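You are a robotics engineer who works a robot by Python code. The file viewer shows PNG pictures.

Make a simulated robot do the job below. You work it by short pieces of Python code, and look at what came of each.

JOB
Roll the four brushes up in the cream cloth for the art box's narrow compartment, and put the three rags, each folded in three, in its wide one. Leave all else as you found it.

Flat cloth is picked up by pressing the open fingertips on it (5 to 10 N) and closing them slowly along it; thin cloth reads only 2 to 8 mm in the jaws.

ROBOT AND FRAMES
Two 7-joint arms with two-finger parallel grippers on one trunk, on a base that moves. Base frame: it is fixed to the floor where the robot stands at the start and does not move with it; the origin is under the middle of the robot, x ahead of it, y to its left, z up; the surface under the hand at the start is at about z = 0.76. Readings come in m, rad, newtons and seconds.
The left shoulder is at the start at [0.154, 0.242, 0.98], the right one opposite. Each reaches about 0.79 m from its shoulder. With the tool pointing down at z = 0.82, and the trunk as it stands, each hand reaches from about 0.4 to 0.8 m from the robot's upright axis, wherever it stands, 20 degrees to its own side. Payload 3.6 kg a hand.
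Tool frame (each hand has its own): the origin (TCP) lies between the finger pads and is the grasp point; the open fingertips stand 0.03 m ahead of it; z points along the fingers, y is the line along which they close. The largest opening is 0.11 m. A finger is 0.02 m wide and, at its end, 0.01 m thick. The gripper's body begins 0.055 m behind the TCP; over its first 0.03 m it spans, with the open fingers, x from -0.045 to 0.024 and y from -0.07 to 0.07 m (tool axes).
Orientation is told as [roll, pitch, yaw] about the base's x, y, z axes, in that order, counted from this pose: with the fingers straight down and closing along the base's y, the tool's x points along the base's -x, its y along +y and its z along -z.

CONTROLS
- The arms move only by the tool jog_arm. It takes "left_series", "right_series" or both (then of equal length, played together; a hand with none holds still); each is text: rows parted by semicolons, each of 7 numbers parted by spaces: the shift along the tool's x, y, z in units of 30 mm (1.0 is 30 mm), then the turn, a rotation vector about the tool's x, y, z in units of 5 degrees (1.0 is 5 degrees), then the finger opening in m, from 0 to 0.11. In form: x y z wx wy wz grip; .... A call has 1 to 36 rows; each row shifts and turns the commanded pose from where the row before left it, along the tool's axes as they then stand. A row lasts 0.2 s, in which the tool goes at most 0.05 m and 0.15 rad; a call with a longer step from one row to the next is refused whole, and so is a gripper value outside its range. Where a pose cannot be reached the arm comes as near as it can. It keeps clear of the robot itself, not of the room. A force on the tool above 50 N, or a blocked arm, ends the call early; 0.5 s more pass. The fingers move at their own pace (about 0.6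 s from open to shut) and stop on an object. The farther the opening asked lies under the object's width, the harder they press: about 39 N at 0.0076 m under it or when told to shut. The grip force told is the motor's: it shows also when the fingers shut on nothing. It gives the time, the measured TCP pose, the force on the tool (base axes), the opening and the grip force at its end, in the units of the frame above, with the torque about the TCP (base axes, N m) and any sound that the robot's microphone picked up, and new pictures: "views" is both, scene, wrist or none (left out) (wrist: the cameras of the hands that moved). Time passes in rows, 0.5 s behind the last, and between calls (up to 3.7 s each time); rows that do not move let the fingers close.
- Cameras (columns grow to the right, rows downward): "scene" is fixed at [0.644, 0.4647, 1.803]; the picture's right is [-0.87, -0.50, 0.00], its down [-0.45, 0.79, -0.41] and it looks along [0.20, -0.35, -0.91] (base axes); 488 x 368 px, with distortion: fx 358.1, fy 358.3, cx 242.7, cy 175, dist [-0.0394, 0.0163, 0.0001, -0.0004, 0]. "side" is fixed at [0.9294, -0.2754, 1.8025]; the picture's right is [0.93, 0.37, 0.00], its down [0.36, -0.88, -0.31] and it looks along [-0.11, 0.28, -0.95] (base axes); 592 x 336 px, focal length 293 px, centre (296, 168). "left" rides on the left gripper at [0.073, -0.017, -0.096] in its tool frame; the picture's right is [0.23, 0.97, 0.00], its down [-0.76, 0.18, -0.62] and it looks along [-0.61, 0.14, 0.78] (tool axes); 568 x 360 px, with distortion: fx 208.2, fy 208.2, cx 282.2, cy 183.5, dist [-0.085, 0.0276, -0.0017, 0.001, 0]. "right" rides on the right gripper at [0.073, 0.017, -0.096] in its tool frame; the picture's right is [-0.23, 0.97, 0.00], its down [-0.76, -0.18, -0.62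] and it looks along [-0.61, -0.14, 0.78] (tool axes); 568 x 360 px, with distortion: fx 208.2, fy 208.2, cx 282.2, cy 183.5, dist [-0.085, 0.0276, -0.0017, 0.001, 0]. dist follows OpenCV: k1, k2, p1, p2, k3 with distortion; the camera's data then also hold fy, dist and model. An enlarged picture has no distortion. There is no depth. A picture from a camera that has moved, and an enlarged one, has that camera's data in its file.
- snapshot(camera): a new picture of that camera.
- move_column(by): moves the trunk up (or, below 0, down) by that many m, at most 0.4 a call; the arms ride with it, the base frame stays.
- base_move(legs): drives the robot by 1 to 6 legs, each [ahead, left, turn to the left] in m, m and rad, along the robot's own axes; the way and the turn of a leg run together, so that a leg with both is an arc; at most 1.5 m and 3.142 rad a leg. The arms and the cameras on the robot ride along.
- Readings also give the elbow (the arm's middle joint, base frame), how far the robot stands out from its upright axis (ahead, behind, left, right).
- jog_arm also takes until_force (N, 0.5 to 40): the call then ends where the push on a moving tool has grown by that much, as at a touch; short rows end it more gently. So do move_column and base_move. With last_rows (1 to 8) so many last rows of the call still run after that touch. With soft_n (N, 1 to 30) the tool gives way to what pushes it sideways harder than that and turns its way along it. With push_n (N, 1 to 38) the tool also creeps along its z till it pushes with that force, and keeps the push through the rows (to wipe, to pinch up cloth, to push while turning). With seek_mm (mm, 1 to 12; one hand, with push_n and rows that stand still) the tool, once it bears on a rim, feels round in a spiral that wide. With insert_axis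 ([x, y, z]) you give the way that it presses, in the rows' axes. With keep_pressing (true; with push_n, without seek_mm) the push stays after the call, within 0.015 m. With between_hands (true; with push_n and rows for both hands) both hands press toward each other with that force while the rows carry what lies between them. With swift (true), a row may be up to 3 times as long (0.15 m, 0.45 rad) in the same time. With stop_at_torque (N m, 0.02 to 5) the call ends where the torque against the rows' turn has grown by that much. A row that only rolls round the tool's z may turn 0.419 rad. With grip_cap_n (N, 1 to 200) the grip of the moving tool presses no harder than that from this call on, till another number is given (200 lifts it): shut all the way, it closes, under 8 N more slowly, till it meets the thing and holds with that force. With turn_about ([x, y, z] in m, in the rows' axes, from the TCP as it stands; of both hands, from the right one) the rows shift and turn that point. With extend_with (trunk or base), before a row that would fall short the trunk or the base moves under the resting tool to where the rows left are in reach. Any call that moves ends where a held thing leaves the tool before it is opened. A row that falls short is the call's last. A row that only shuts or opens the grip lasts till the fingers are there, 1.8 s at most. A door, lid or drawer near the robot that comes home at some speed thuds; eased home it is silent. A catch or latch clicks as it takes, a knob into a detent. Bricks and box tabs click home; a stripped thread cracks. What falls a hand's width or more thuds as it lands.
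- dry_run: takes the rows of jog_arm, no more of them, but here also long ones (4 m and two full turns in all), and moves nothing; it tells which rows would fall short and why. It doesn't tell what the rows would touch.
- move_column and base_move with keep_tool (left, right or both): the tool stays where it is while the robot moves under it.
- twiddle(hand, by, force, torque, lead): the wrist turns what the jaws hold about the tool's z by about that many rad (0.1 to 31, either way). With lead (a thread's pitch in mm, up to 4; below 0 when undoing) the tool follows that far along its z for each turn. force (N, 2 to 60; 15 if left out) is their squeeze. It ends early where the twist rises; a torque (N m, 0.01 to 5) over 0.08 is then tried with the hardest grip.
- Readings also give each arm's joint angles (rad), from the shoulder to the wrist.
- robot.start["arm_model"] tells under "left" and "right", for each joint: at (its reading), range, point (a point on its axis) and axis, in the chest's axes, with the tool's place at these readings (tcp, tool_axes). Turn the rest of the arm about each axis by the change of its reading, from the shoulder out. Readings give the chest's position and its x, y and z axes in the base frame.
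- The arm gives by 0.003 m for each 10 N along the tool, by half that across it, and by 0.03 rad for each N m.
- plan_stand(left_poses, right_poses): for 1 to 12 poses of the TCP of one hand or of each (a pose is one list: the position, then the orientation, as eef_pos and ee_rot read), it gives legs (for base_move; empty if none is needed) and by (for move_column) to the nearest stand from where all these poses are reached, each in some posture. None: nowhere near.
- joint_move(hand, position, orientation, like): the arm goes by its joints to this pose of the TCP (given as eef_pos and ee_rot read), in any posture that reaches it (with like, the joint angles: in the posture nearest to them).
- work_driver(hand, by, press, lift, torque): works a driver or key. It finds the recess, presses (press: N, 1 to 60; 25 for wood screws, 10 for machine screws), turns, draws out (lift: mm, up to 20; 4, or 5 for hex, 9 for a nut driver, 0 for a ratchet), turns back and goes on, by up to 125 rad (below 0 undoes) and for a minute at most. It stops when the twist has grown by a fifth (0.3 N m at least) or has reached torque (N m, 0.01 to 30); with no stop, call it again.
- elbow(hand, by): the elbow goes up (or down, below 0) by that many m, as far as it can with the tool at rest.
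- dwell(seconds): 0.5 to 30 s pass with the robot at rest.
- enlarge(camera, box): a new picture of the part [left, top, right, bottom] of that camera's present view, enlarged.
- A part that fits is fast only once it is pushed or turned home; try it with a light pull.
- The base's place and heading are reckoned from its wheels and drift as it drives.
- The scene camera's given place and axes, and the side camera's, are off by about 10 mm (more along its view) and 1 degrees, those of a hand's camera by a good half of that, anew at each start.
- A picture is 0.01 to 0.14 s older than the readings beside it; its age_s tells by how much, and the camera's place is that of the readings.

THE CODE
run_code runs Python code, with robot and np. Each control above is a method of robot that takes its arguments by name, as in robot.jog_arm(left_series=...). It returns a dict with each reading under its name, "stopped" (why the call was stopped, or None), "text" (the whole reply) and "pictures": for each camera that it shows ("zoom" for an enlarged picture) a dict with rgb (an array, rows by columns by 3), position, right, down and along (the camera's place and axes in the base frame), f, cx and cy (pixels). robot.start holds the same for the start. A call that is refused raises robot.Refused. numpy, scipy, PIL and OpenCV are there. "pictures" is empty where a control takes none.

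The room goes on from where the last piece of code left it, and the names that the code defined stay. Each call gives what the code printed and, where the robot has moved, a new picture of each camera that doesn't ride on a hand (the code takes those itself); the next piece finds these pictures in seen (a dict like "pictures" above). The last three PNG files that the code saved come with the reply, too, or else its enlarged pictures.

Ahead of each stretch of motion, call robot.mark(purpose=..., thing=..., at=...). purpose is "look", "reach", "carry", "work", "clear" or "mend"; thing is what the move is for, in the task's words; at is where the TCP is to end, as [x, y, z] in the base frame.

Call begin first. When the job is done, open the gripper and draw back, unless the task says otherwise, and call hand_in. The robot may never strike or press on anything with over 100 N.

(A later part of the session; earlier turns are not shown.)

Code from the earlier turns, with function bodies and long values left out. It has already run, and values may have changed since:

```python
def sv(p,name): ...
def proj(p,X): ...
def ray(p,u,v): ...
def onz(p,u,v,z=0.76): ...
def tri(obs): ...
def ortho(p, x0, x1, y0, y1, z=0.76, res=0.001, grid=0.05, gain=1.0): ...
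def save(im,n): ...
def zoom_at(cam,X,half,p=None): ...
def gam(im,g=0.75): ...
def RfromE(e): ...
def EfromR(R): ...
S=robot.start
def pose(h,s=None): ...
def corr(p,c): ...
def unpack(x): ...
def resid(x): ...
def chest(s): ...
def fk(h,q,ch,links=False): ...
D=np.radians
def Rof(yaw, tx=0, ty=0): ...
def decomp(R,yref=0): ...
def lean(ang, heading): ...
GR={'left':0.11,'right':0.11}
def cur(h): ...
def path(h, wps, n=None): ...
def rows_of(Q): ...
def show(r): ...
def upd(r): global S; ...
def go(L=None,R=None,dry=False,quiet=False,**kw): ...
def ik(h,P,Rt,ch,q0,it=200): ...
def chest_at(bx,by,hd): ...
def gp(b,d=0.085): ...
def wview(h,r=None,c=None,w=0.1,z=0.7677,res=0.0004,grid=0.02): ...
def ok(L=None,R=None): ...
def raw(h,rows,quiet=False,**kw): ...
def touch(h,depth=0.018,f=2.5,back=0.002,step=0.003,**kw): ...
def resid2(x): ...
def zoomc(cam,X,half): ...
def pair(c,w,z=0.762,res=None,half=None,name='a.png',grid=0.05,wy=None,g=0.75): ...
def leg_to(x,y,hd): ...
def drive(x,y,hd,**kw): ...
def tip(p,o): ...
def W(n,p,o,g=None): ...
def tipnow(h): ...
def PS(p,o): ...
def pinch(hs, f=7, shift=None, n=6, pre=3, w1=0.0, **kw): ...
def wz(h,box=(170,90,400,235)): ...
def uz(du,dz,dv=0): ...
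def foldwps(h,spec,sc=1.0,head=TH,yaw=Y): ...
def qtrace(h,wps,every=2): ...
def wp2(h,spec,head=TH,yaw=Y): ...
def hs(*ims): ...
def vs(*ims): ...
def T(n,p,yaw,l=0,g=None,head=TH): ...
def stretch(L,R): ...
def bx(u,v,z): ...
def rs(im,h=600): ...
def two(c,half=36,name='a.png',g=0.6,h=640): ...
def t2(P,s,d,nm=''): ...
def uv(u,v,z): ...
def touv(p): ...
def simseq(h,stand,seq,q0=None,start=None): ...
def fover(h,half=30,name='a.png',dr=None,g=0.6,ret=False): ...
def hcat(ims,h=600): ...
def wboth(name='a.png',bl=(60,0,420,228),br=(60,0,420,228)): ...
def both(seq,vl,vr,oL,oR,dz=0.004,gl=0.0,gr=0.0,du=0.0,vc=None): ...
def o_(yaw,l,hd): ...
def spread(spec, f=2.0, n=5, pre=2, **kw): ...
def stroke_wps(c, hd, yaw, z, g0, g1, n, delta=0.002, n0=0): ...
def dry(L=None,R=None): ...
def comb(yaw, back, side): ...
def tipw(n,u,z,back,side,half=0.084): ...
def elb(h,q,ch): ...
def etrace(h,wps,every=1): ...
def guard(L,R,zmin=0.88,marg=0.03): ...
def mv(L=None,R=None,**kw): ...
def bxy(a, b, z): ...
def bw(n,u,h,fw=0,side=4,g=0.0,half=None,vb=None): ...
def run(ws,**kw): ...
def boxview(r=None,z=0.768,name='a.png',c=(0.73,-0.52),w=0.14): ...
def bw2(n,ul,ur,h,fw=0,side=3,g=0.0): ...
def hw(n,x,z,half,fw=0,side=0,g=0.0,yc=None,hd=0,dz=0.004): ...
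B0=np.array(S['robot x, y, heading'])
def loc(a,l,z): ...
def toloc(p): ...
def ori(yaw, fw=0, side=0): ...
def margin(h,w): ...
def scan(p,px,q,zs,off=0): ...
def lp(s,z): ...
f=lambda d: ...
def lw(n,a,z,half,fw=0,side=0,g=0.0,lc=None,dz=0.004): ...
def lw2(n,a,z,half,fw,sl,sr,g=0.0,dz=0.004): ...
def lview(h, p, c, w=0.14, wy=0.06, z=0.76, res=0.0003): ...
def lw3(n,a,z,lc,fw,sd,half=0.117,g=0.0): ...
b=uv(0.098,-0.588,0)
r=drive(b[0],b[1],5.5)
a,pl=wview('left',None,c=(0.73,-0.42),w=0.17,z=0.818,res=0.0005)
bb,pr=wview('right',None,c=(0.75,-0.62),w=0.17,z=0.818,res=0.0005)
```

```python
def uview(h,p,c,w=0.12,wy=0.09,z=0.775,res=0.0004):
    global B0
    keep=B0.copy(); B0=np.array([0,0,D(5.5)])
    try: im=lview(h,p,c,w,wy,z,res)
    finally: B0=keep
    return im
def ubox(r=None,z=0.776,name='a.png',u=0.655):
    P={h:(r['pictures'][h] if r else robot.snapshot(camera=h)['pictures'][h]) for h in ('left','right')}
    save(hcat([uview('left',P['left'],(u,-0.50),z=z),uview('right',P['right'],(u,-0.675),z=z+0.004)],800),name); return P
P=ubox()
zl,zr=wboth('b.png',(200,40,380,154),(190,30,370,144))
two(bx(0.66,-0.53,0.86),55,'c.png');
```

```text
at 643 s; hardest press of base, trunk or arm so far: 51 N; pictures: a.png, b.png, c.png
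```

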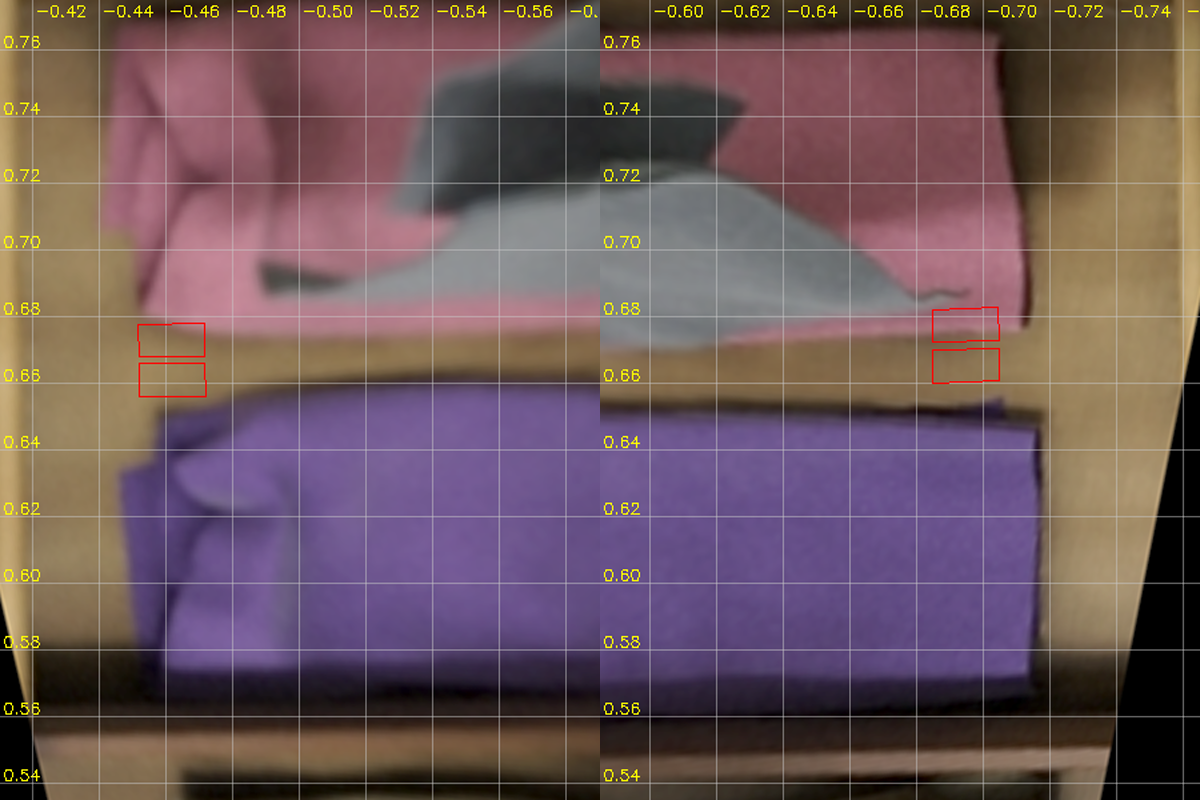

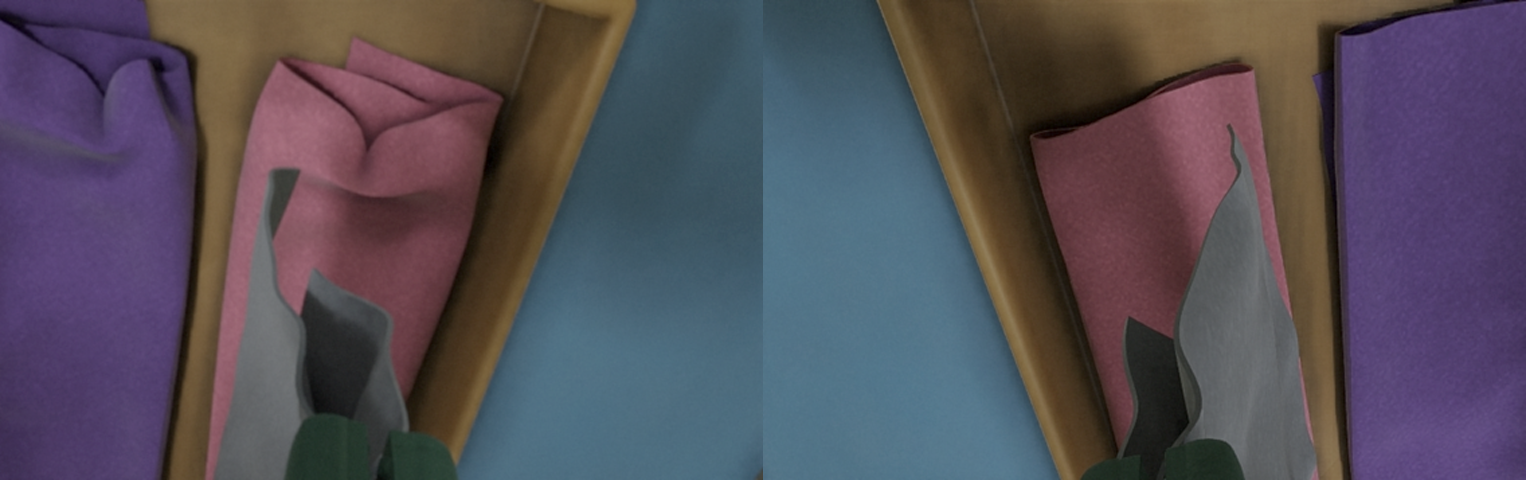

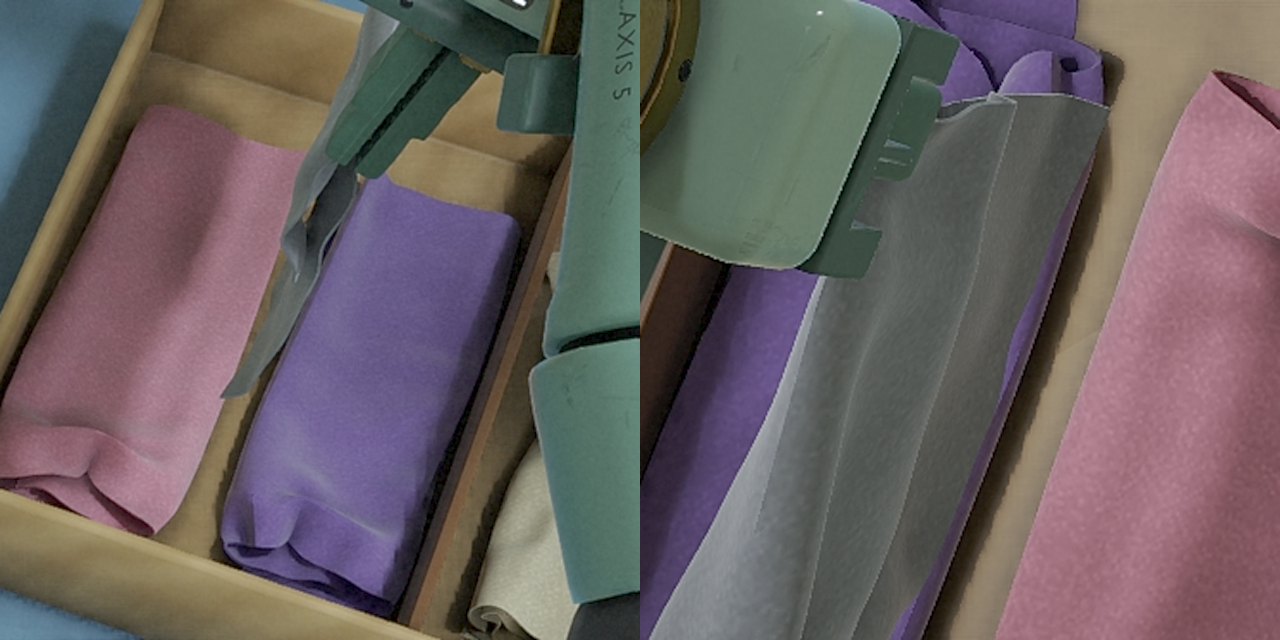

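```python
DU=0.0; VB=-0.589; SP=0.234
robot.mark(purpose="work",thing="grey rag",at=list(bx(0.575,-0.706,0.905).round(3)))
r=run([bw(3,0.670,0.212,12,5),bw(6,0.657,0.175,12,4),bw(10,0.618,0.137,12,3),bw(14,0.58,0.108,10,3)],views='wrist')
P=ubox(r)
zl,zr=wboth('b.png',(150,20,430,200),(140,20,420,200))
two(bx(0.63,-0.53,0.80),50,'c.png');
```

```text
t=646.4 stopped=None base [0.1469, -0.5812, 0.115]
  left [ 0.6171 -0.413   0.9034] [-84.5  -2.1 -10.3] F [0.4, 0.1, -0.4] w 0.0022 gf 38.6 q [ 1.88  0.61 -1.25  2.12  2.32 -2.22  0.69]
  right [ 0.6402 -0.6488  0.9072] [-264.6    4.    -9.6] F [0.0, 0.2, -0.2] w 0.0024 gf 38.8 q [ 2.06  0.69 -1.43  2.15 -2.18  2.    2.4 ]
  > left joints allow a turn about the tool's z of: [4.014, -3.142] | right joints allow a turn about the tool's z of: [1.047, -5.585] | hardest press of base, trunk or arm so far: 51 N | stops so far: 2
at 647 s; hardest press of base, trunk or arm so far: 51 N; pictures: scene, side, a.png, b.png, c.png
```

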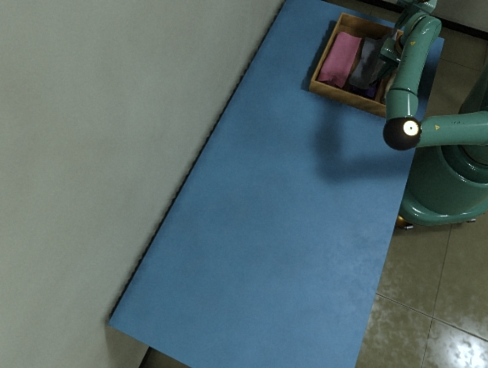

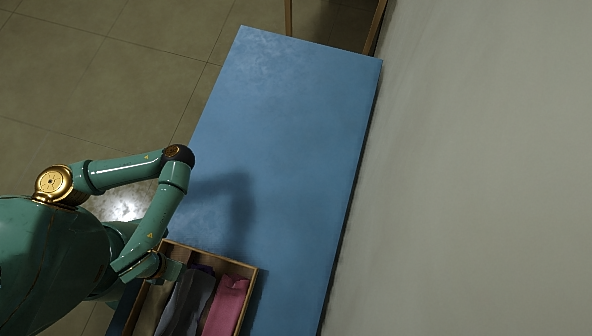

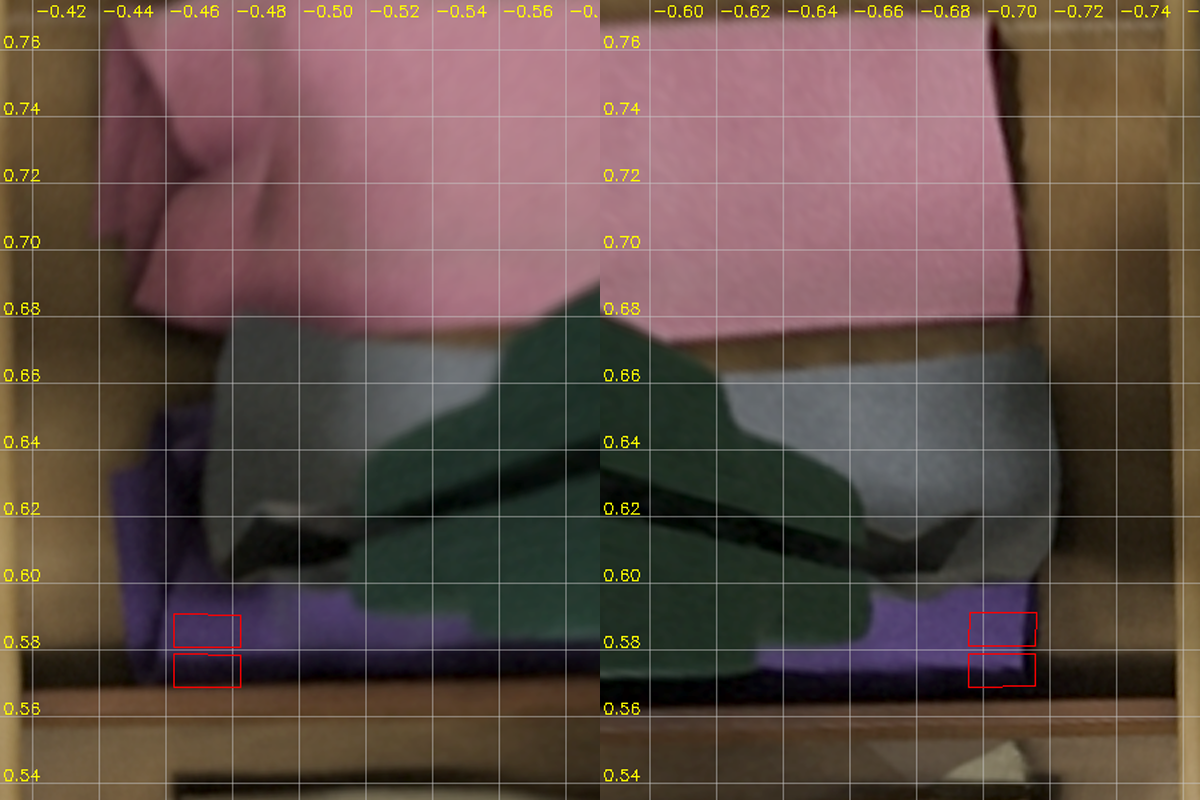

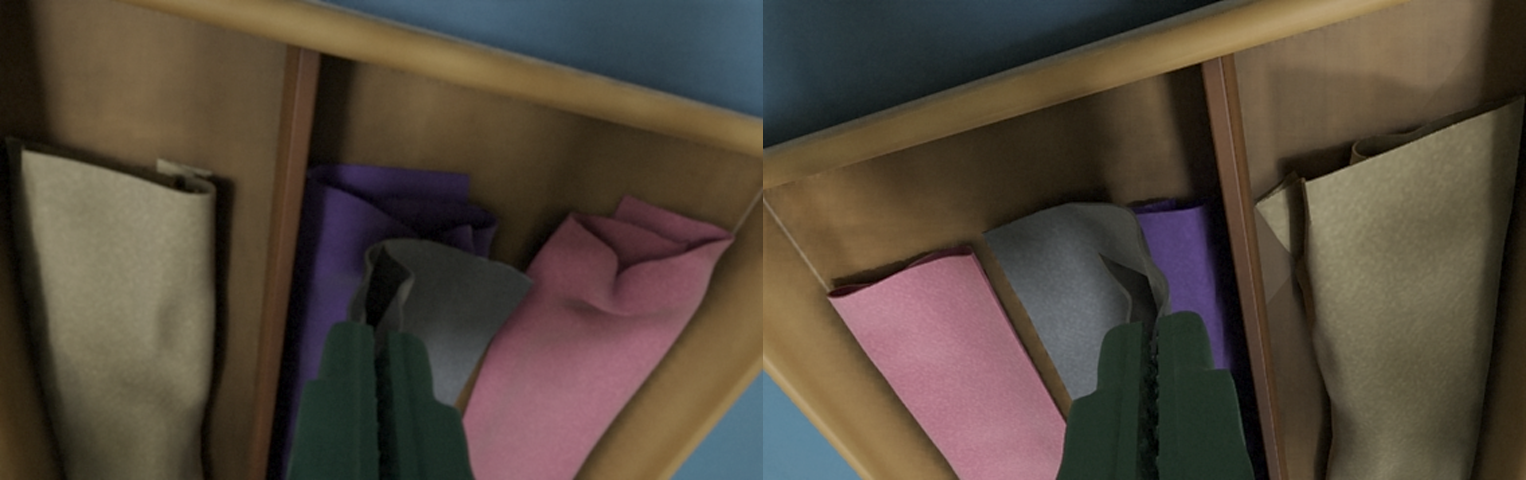

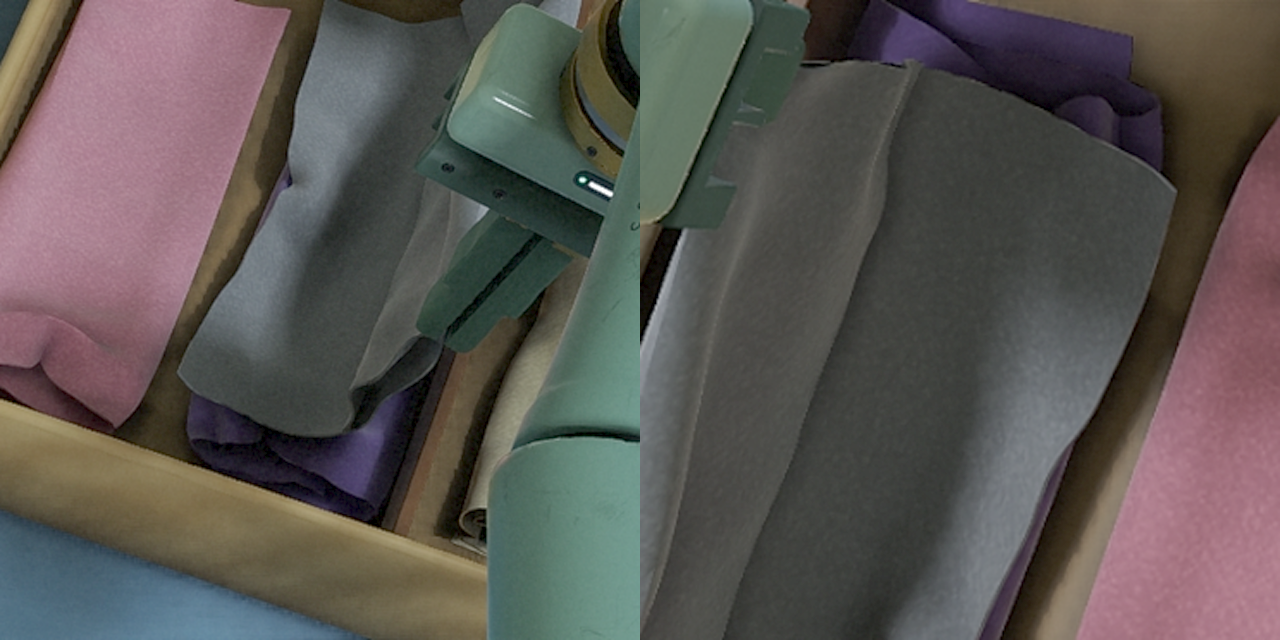

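```python
robot.mark(purpose="work",thing="grey rag",at=list(bx(0.66,-0.706,0.825).round(3)))
r=run([bw(3,0.581,0.092,3,3),bw(6,0.592,0.075,-5,3),bw(9,0.610,0.062,-10,3)],views='wrist')
zl,zr=wboth('b.png',(170,50,410,200),(160,50,400,200))
two(bx(0.62,-0.49,0.80),32,'c.png');
```

```text
t=648.8 stopped=None base [0.1469, -0.5812, 0.115]
  left [ 0.6576 -0.4093  0.8569] [-84.5  -3.8   9.7] F [-0.1, 0.0, -0.3] w 0.0022 gf 39.1 q [ 1.79  0.5  -1.3   1.71  2.51 -2.29  0.47]
  right [ 0.6804 -0.6457  0.8614] [-264.5    2.    10. ] F [0.0, -0.1, -0.4] w 0.0024 gf 39.4 q [ 1.97  0.59 -1.52  1.76 -2.01  2.04  2.09]
  > left joints allow a turn about the tool's z of: [3.84, -3.491] | right joints allow a turn about the tool's z of: [1.396, -5.061] | hardest press of base, trunk or arm so far: 51 N | stops so far: 2
at 649 s; hardest press of base, trunk or arm so far: 51 N; pictures: scene, side, b.png, c.png
```

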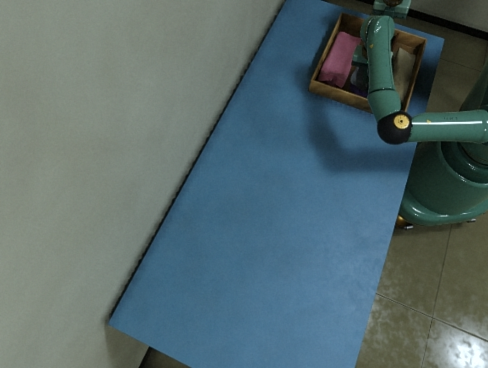

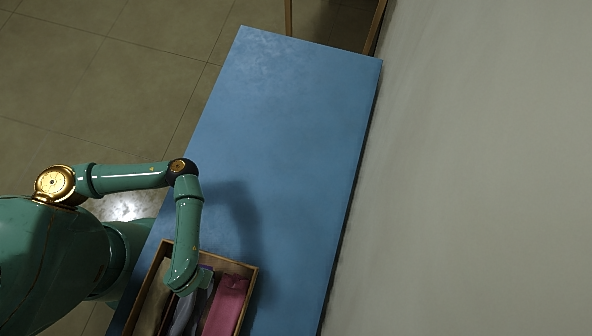

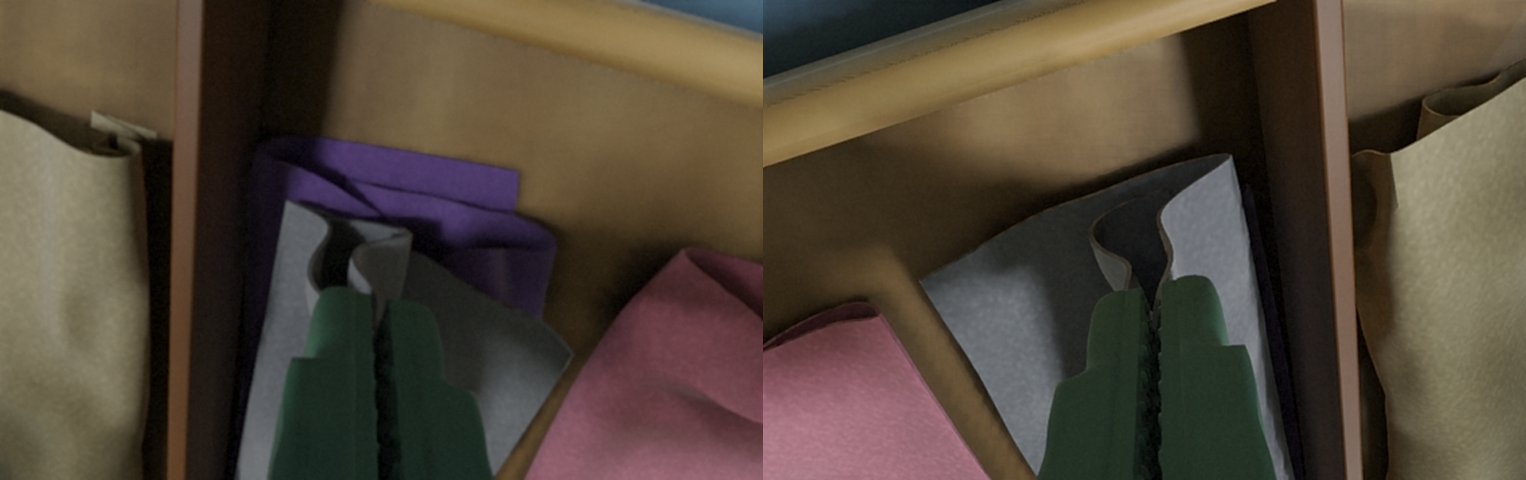

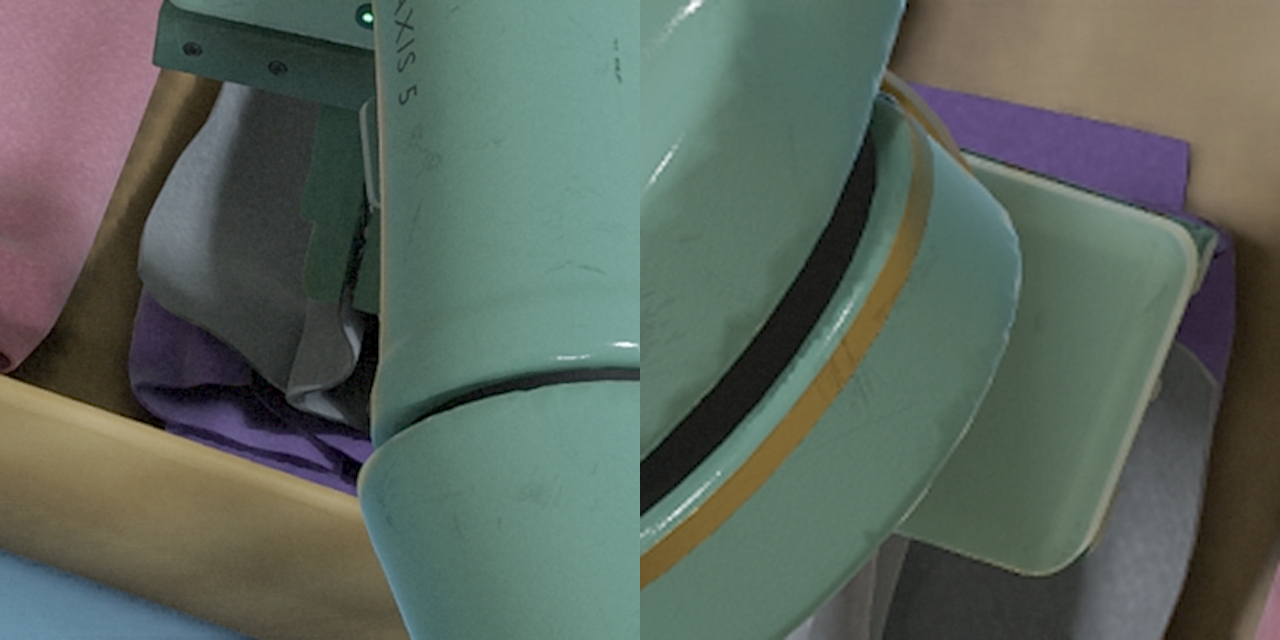

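```python
zl=robot.enlarge(camera='left',box=[245,100,345,163])['pictures']['zoom']
zs=zoomc('scene',bx(0.615,-0.468,0.795),14)
save(hcat([gam(zl['rgb'],0.5),gam(zs['rgb'],0.45)],560),'a.png')
```

```text
at 649 s; hardest press of base, trunk or arm so far: 51 N; pictures: a.png
```

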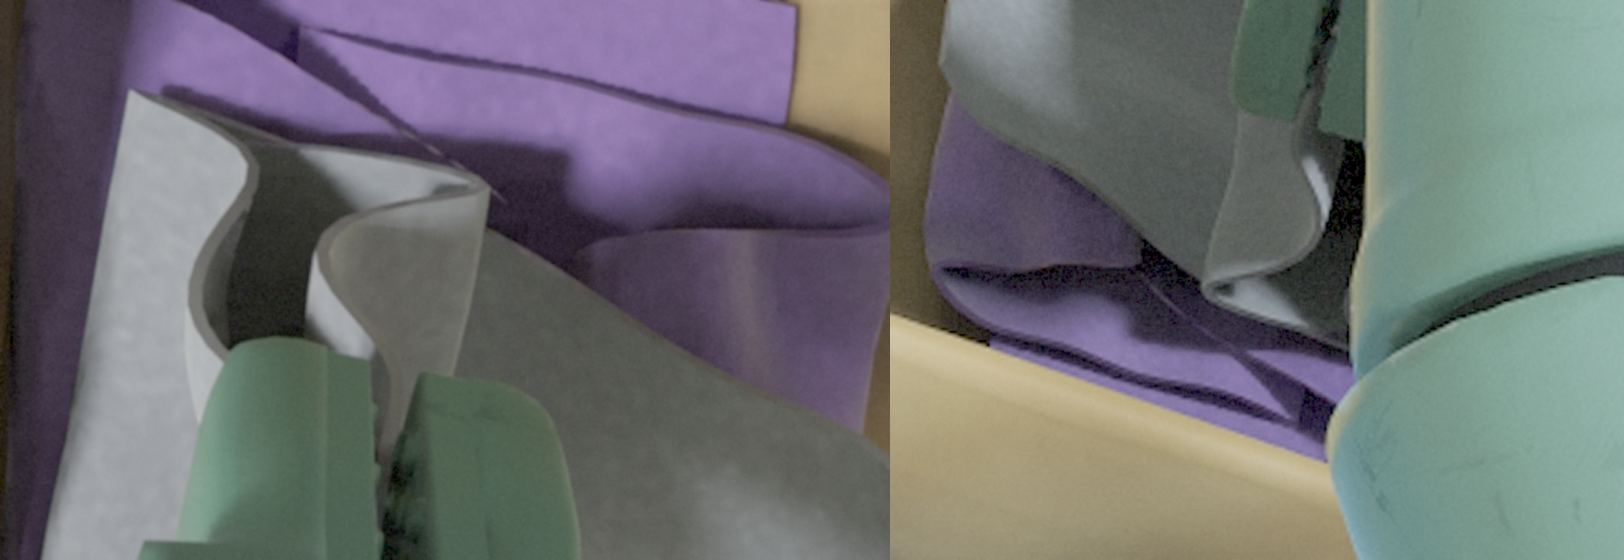

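```python
def bw3(n,ul,ur,hl,hr,fw=0,side=3,g=0.0): return bw(n,ul,hl,fw,side,g)[0],bw(n,ur,hr,fw,side,g)[1]
r=run([bw3(3,0.632,0.630,0.055,0.049,-13),bw3(7,0.652,0.650,0.034,0.027,-14)],views='wrist')
zl,zr=wboth('b.png',(170,50,410,200),(160,50,400,200))
P=ubox(r,z=0.783)
two(bx(0.62,-0.49,0.80),32,'c.png');
```

```text
t=650.6 stopped=None base [0.1469, -0.5812, 0.115]
  left [ 0.7011 -0.4054  0.8293] [-84.5  -4.5  13.7] F [0.4, 0.0, -0.1] w 0.0019 gf 38.5 q [ 1.75  0.41 -1.3   1.43  2.48 -2.33  0.31]
  right [ 0.7219 -0.6409  0.8264] [-264.7    1.6   13.9] F [-0.1, -0.2, -0.3] w 0.0024 gf 39.6 q [ 1.93  0.5  -1.58  1.5  -2.    2.02  1.93]
  > left joints allow a turn about the tool's z of: [3.665, -3.316] | right joints allow a turn about the tool's z of: [1.571, -4.887] | hardest press of base, trunk or arm so far: 51 N | stops so far: 2
at 651 s; hardest press of base, trunk or arm so far: 51 N; pictures: scene, side, b.png, a.png, c.png
```

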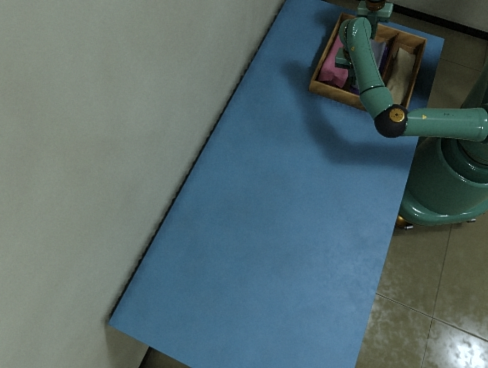

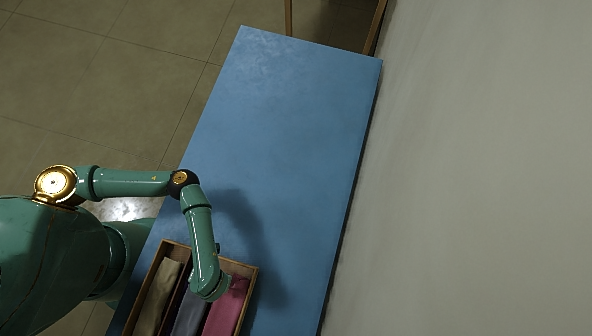

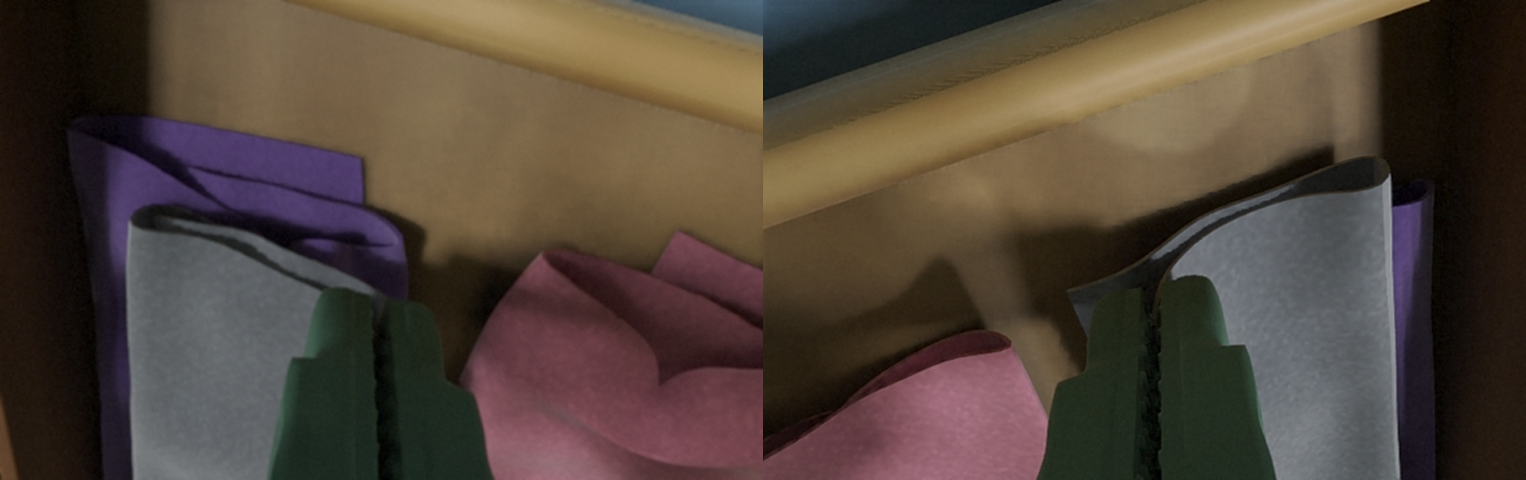

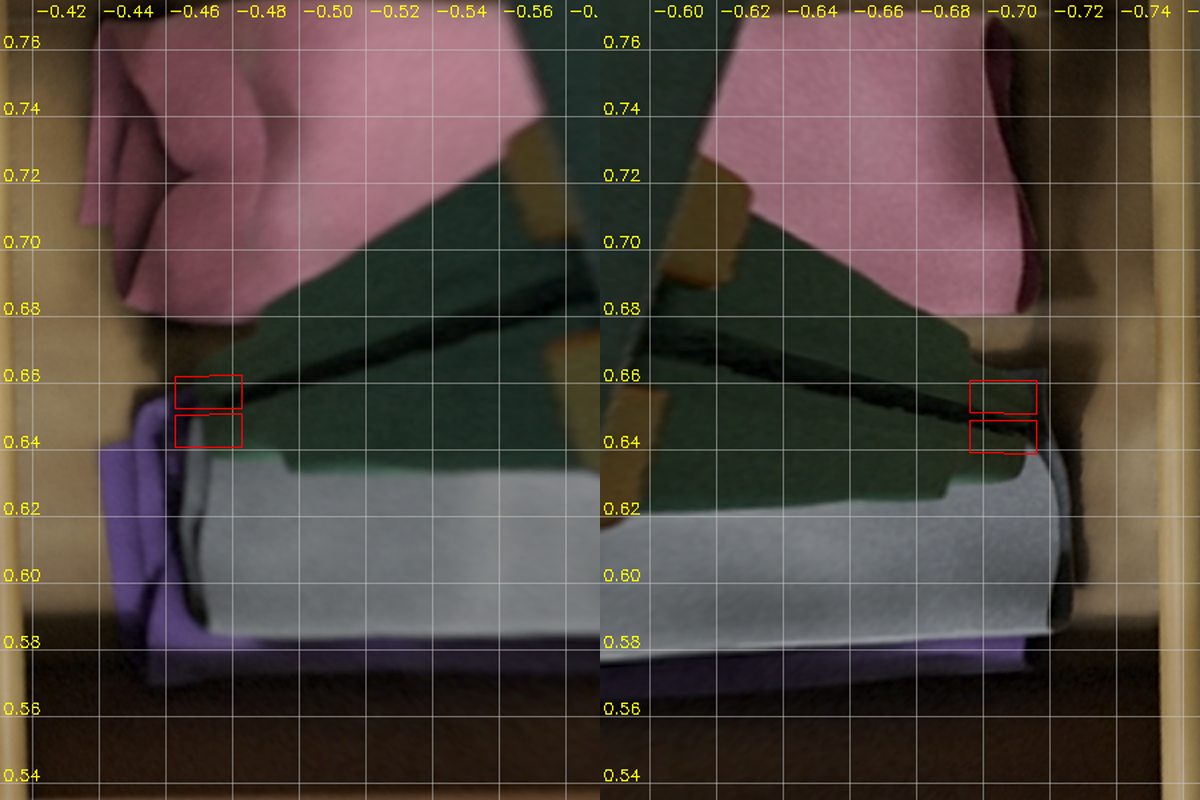

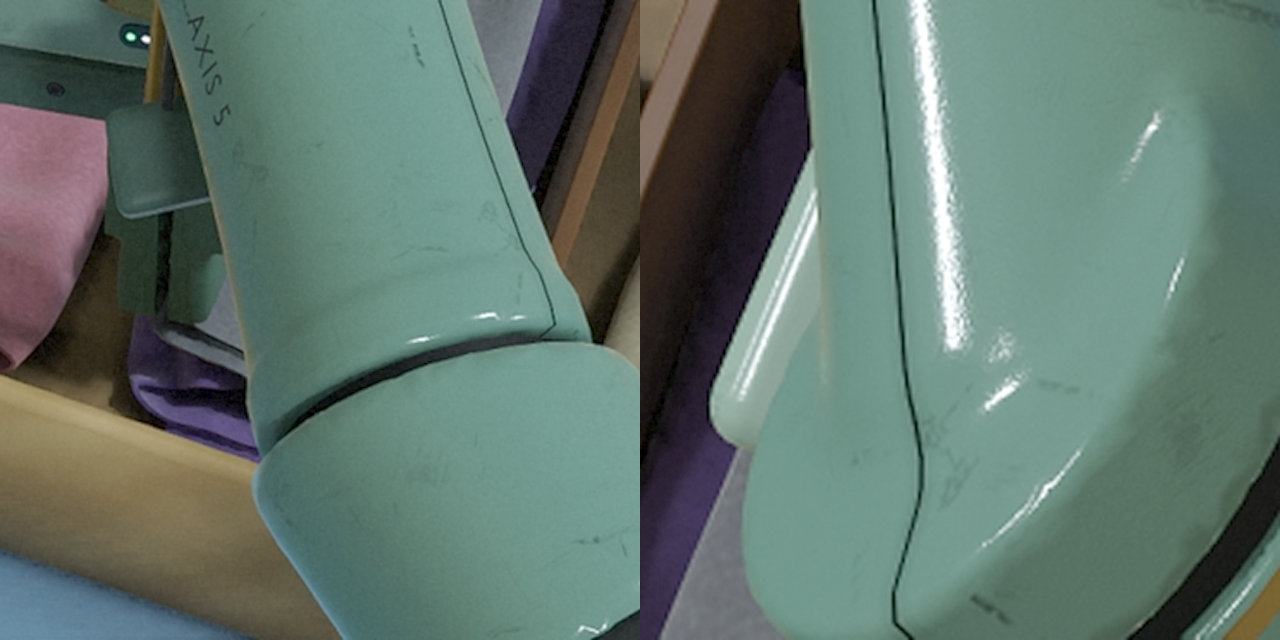

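```python
robot.mark(purpose="clear",thing="grey rag",at=list(bx(0.66,-0.706,0.91).round(3)))
r=run([bw3(1,0.653,0.651,0.034,0.027,-14,3,0.016),bw3(2,0.655,0.653,0.034,0.027,-14,3,0.016),bw3(5,0.677,0.675,0.038,0.031,-14,3,0.016),bw3(8,0.684,0.682,0.075,0.07,-10,3,0.02),bw3(11,0.675,0.675,0.12,0.12,0,0,0.03)],views='wrist')
P=ubox(r,z=0.783)
zl,zr=wboth('b.png',(120,20,400,200),(150,20,430,200))
two(bx(0.66,-0.52,0.785),40,'c.png');
```

```text
t=653.4 stopped=None base [0.1469, -0.5812, 0.115]
  left [ 0.717  -0.4049  0.9161] [-84.6   0.    0. ] F [0.4, 0.2, -0.1] w 0.0311 gf 0.1 q [ 1.93  0.41 -1.29  1.52  2.46 -2.37  0.41]
  right [ 0.7407 -0.6389  0.9197] [-264.4    0.3    0.5] F [0.0, 0.1, -0.2] w 0.0284 gf 0.1 q [ 2.13  0.5  -1.57  1.56 -2.07  2.07  1.96]
  > left joints allow a turn about the tool's z of: [3.665, -3.491] | right joints allow a turn about the tool's z of: [1.396, -5.061] | hardest press of base, trunk or arm so far: 51 N | stops so far: 2
at 653 s; hardest press of base, trunk or arm so far: 51 N; pictures: scene, side, a.png, b.png, c.png
```

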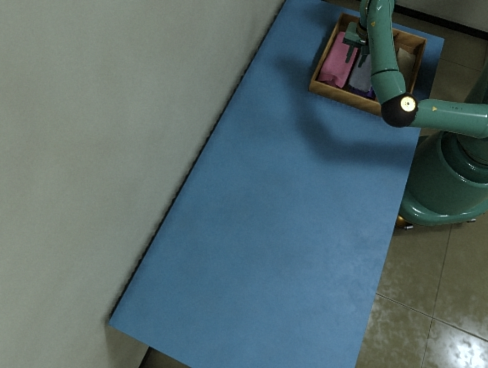

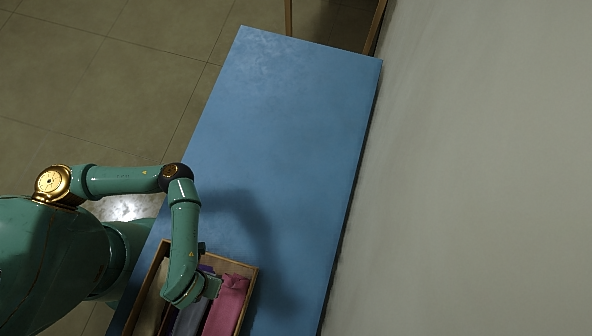

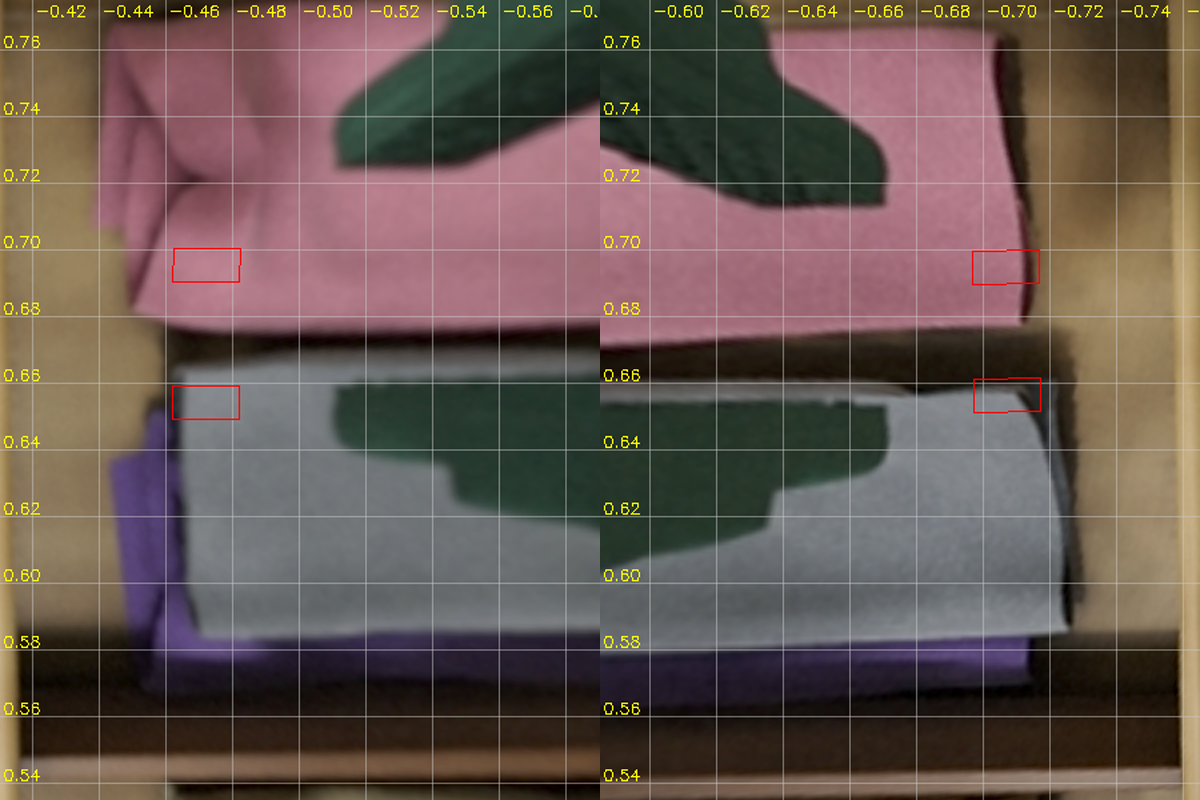

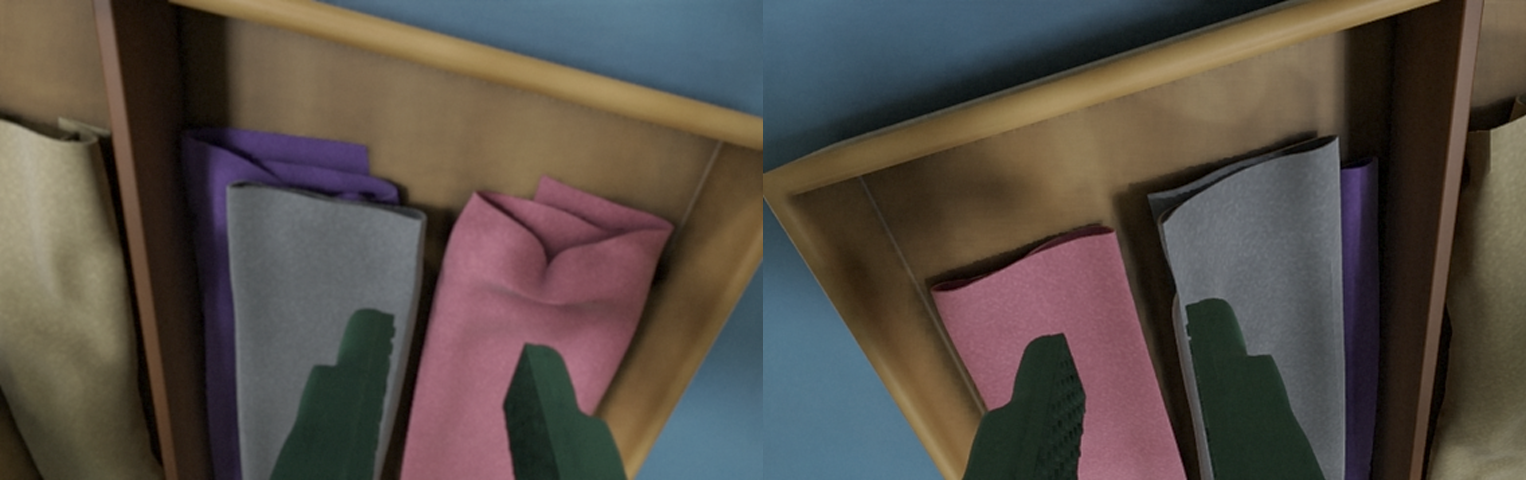

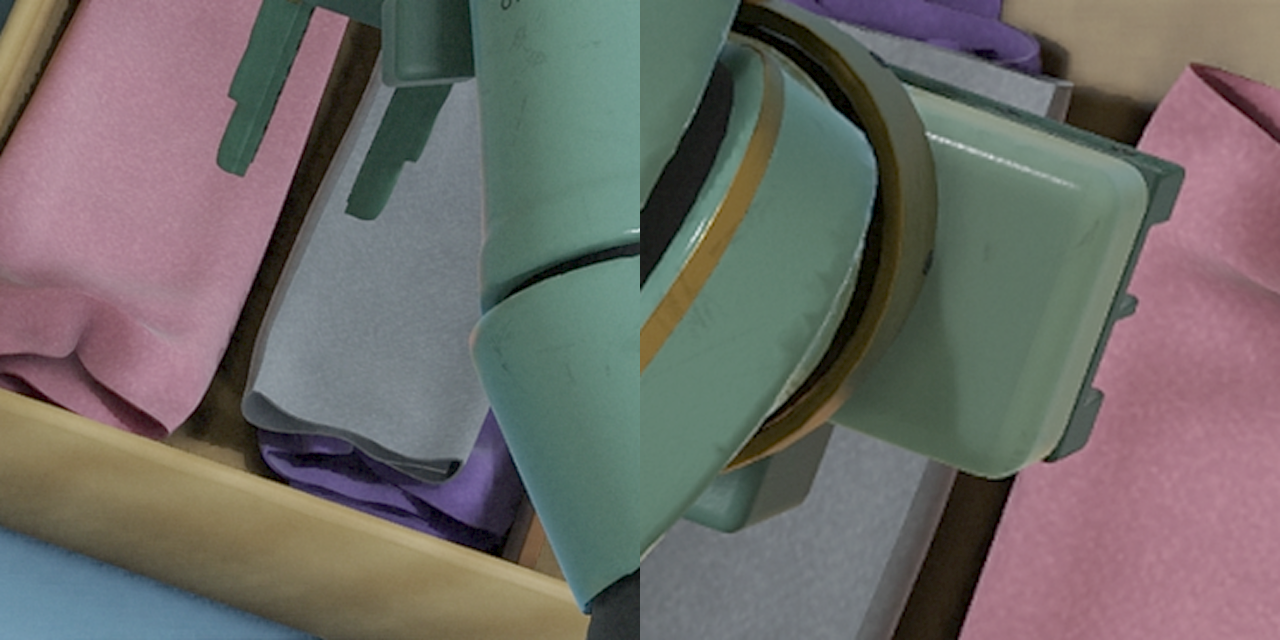

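```python
wL,wR=bw(10,0.53,0.215,14,8,0.08,half=0.19)
print(margin('left',[wL]),margin('right',[wR]))
robot.mark(purpose="clear",thing="art box",at=list(wR[1].round(3)))
r=mv(L=[wL],R=[wR],views='wrist')
save(hcat([gam(r['pictures']['left']['rgb']),gam(r['pictures']['right']['rgb'])],520),'a.png')
two(bx(0.63,-0.57,0.78),70,'b.png')
zl,zr=wboth('c.png',(150,20,470,223),(100,20,420,223));
```

```text
(np.float64(1.023), np.float64(0.182), 5, np.float64(0.0001), array([ 2.15,  0.91, -1.11,  2.26,  2.68, -2.23,  0.62])) (np.float64(1.073), np.float64(0.237), 4, np.float64(0.0001), array([ 2.29,  0.99, -1.24,  2.28, -1.93,  2.13,  2.22]))
t=656.0 stopped=None base [0.1469, -0.5812, 0.115]
  left [ 0.5585 -0.3442  1.0098] [-84.2  -6.4 -14.6] F [0.4, 0.2, 0.0] w 0.0813 gf 0.1 q [ 2.16  0.91 -1.13  2.26  2.68 -2.22  0.62]
  right [ 0.5953 -0.7291  1.014 ] [-264.5    9.   -13.3] F [0.1, 0.0, -0.3] w 0.0783 gf 0.1 q [ 2.28  0.99 -1.24  2.28 -1.94  2.14  2.22]
  > left joints allow a turn about the tool's z of: [3.84, -2.793] | right joints allow a turn about the tool's z of: [1.222, -5.236] | hardest press of base, trunk or arm so far: 51 N | stops so far: 2
at 656 s; hardest press of base, trunk or arm so far: 51 N; pictures: scene, side, a.png, b.png, c.png
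```

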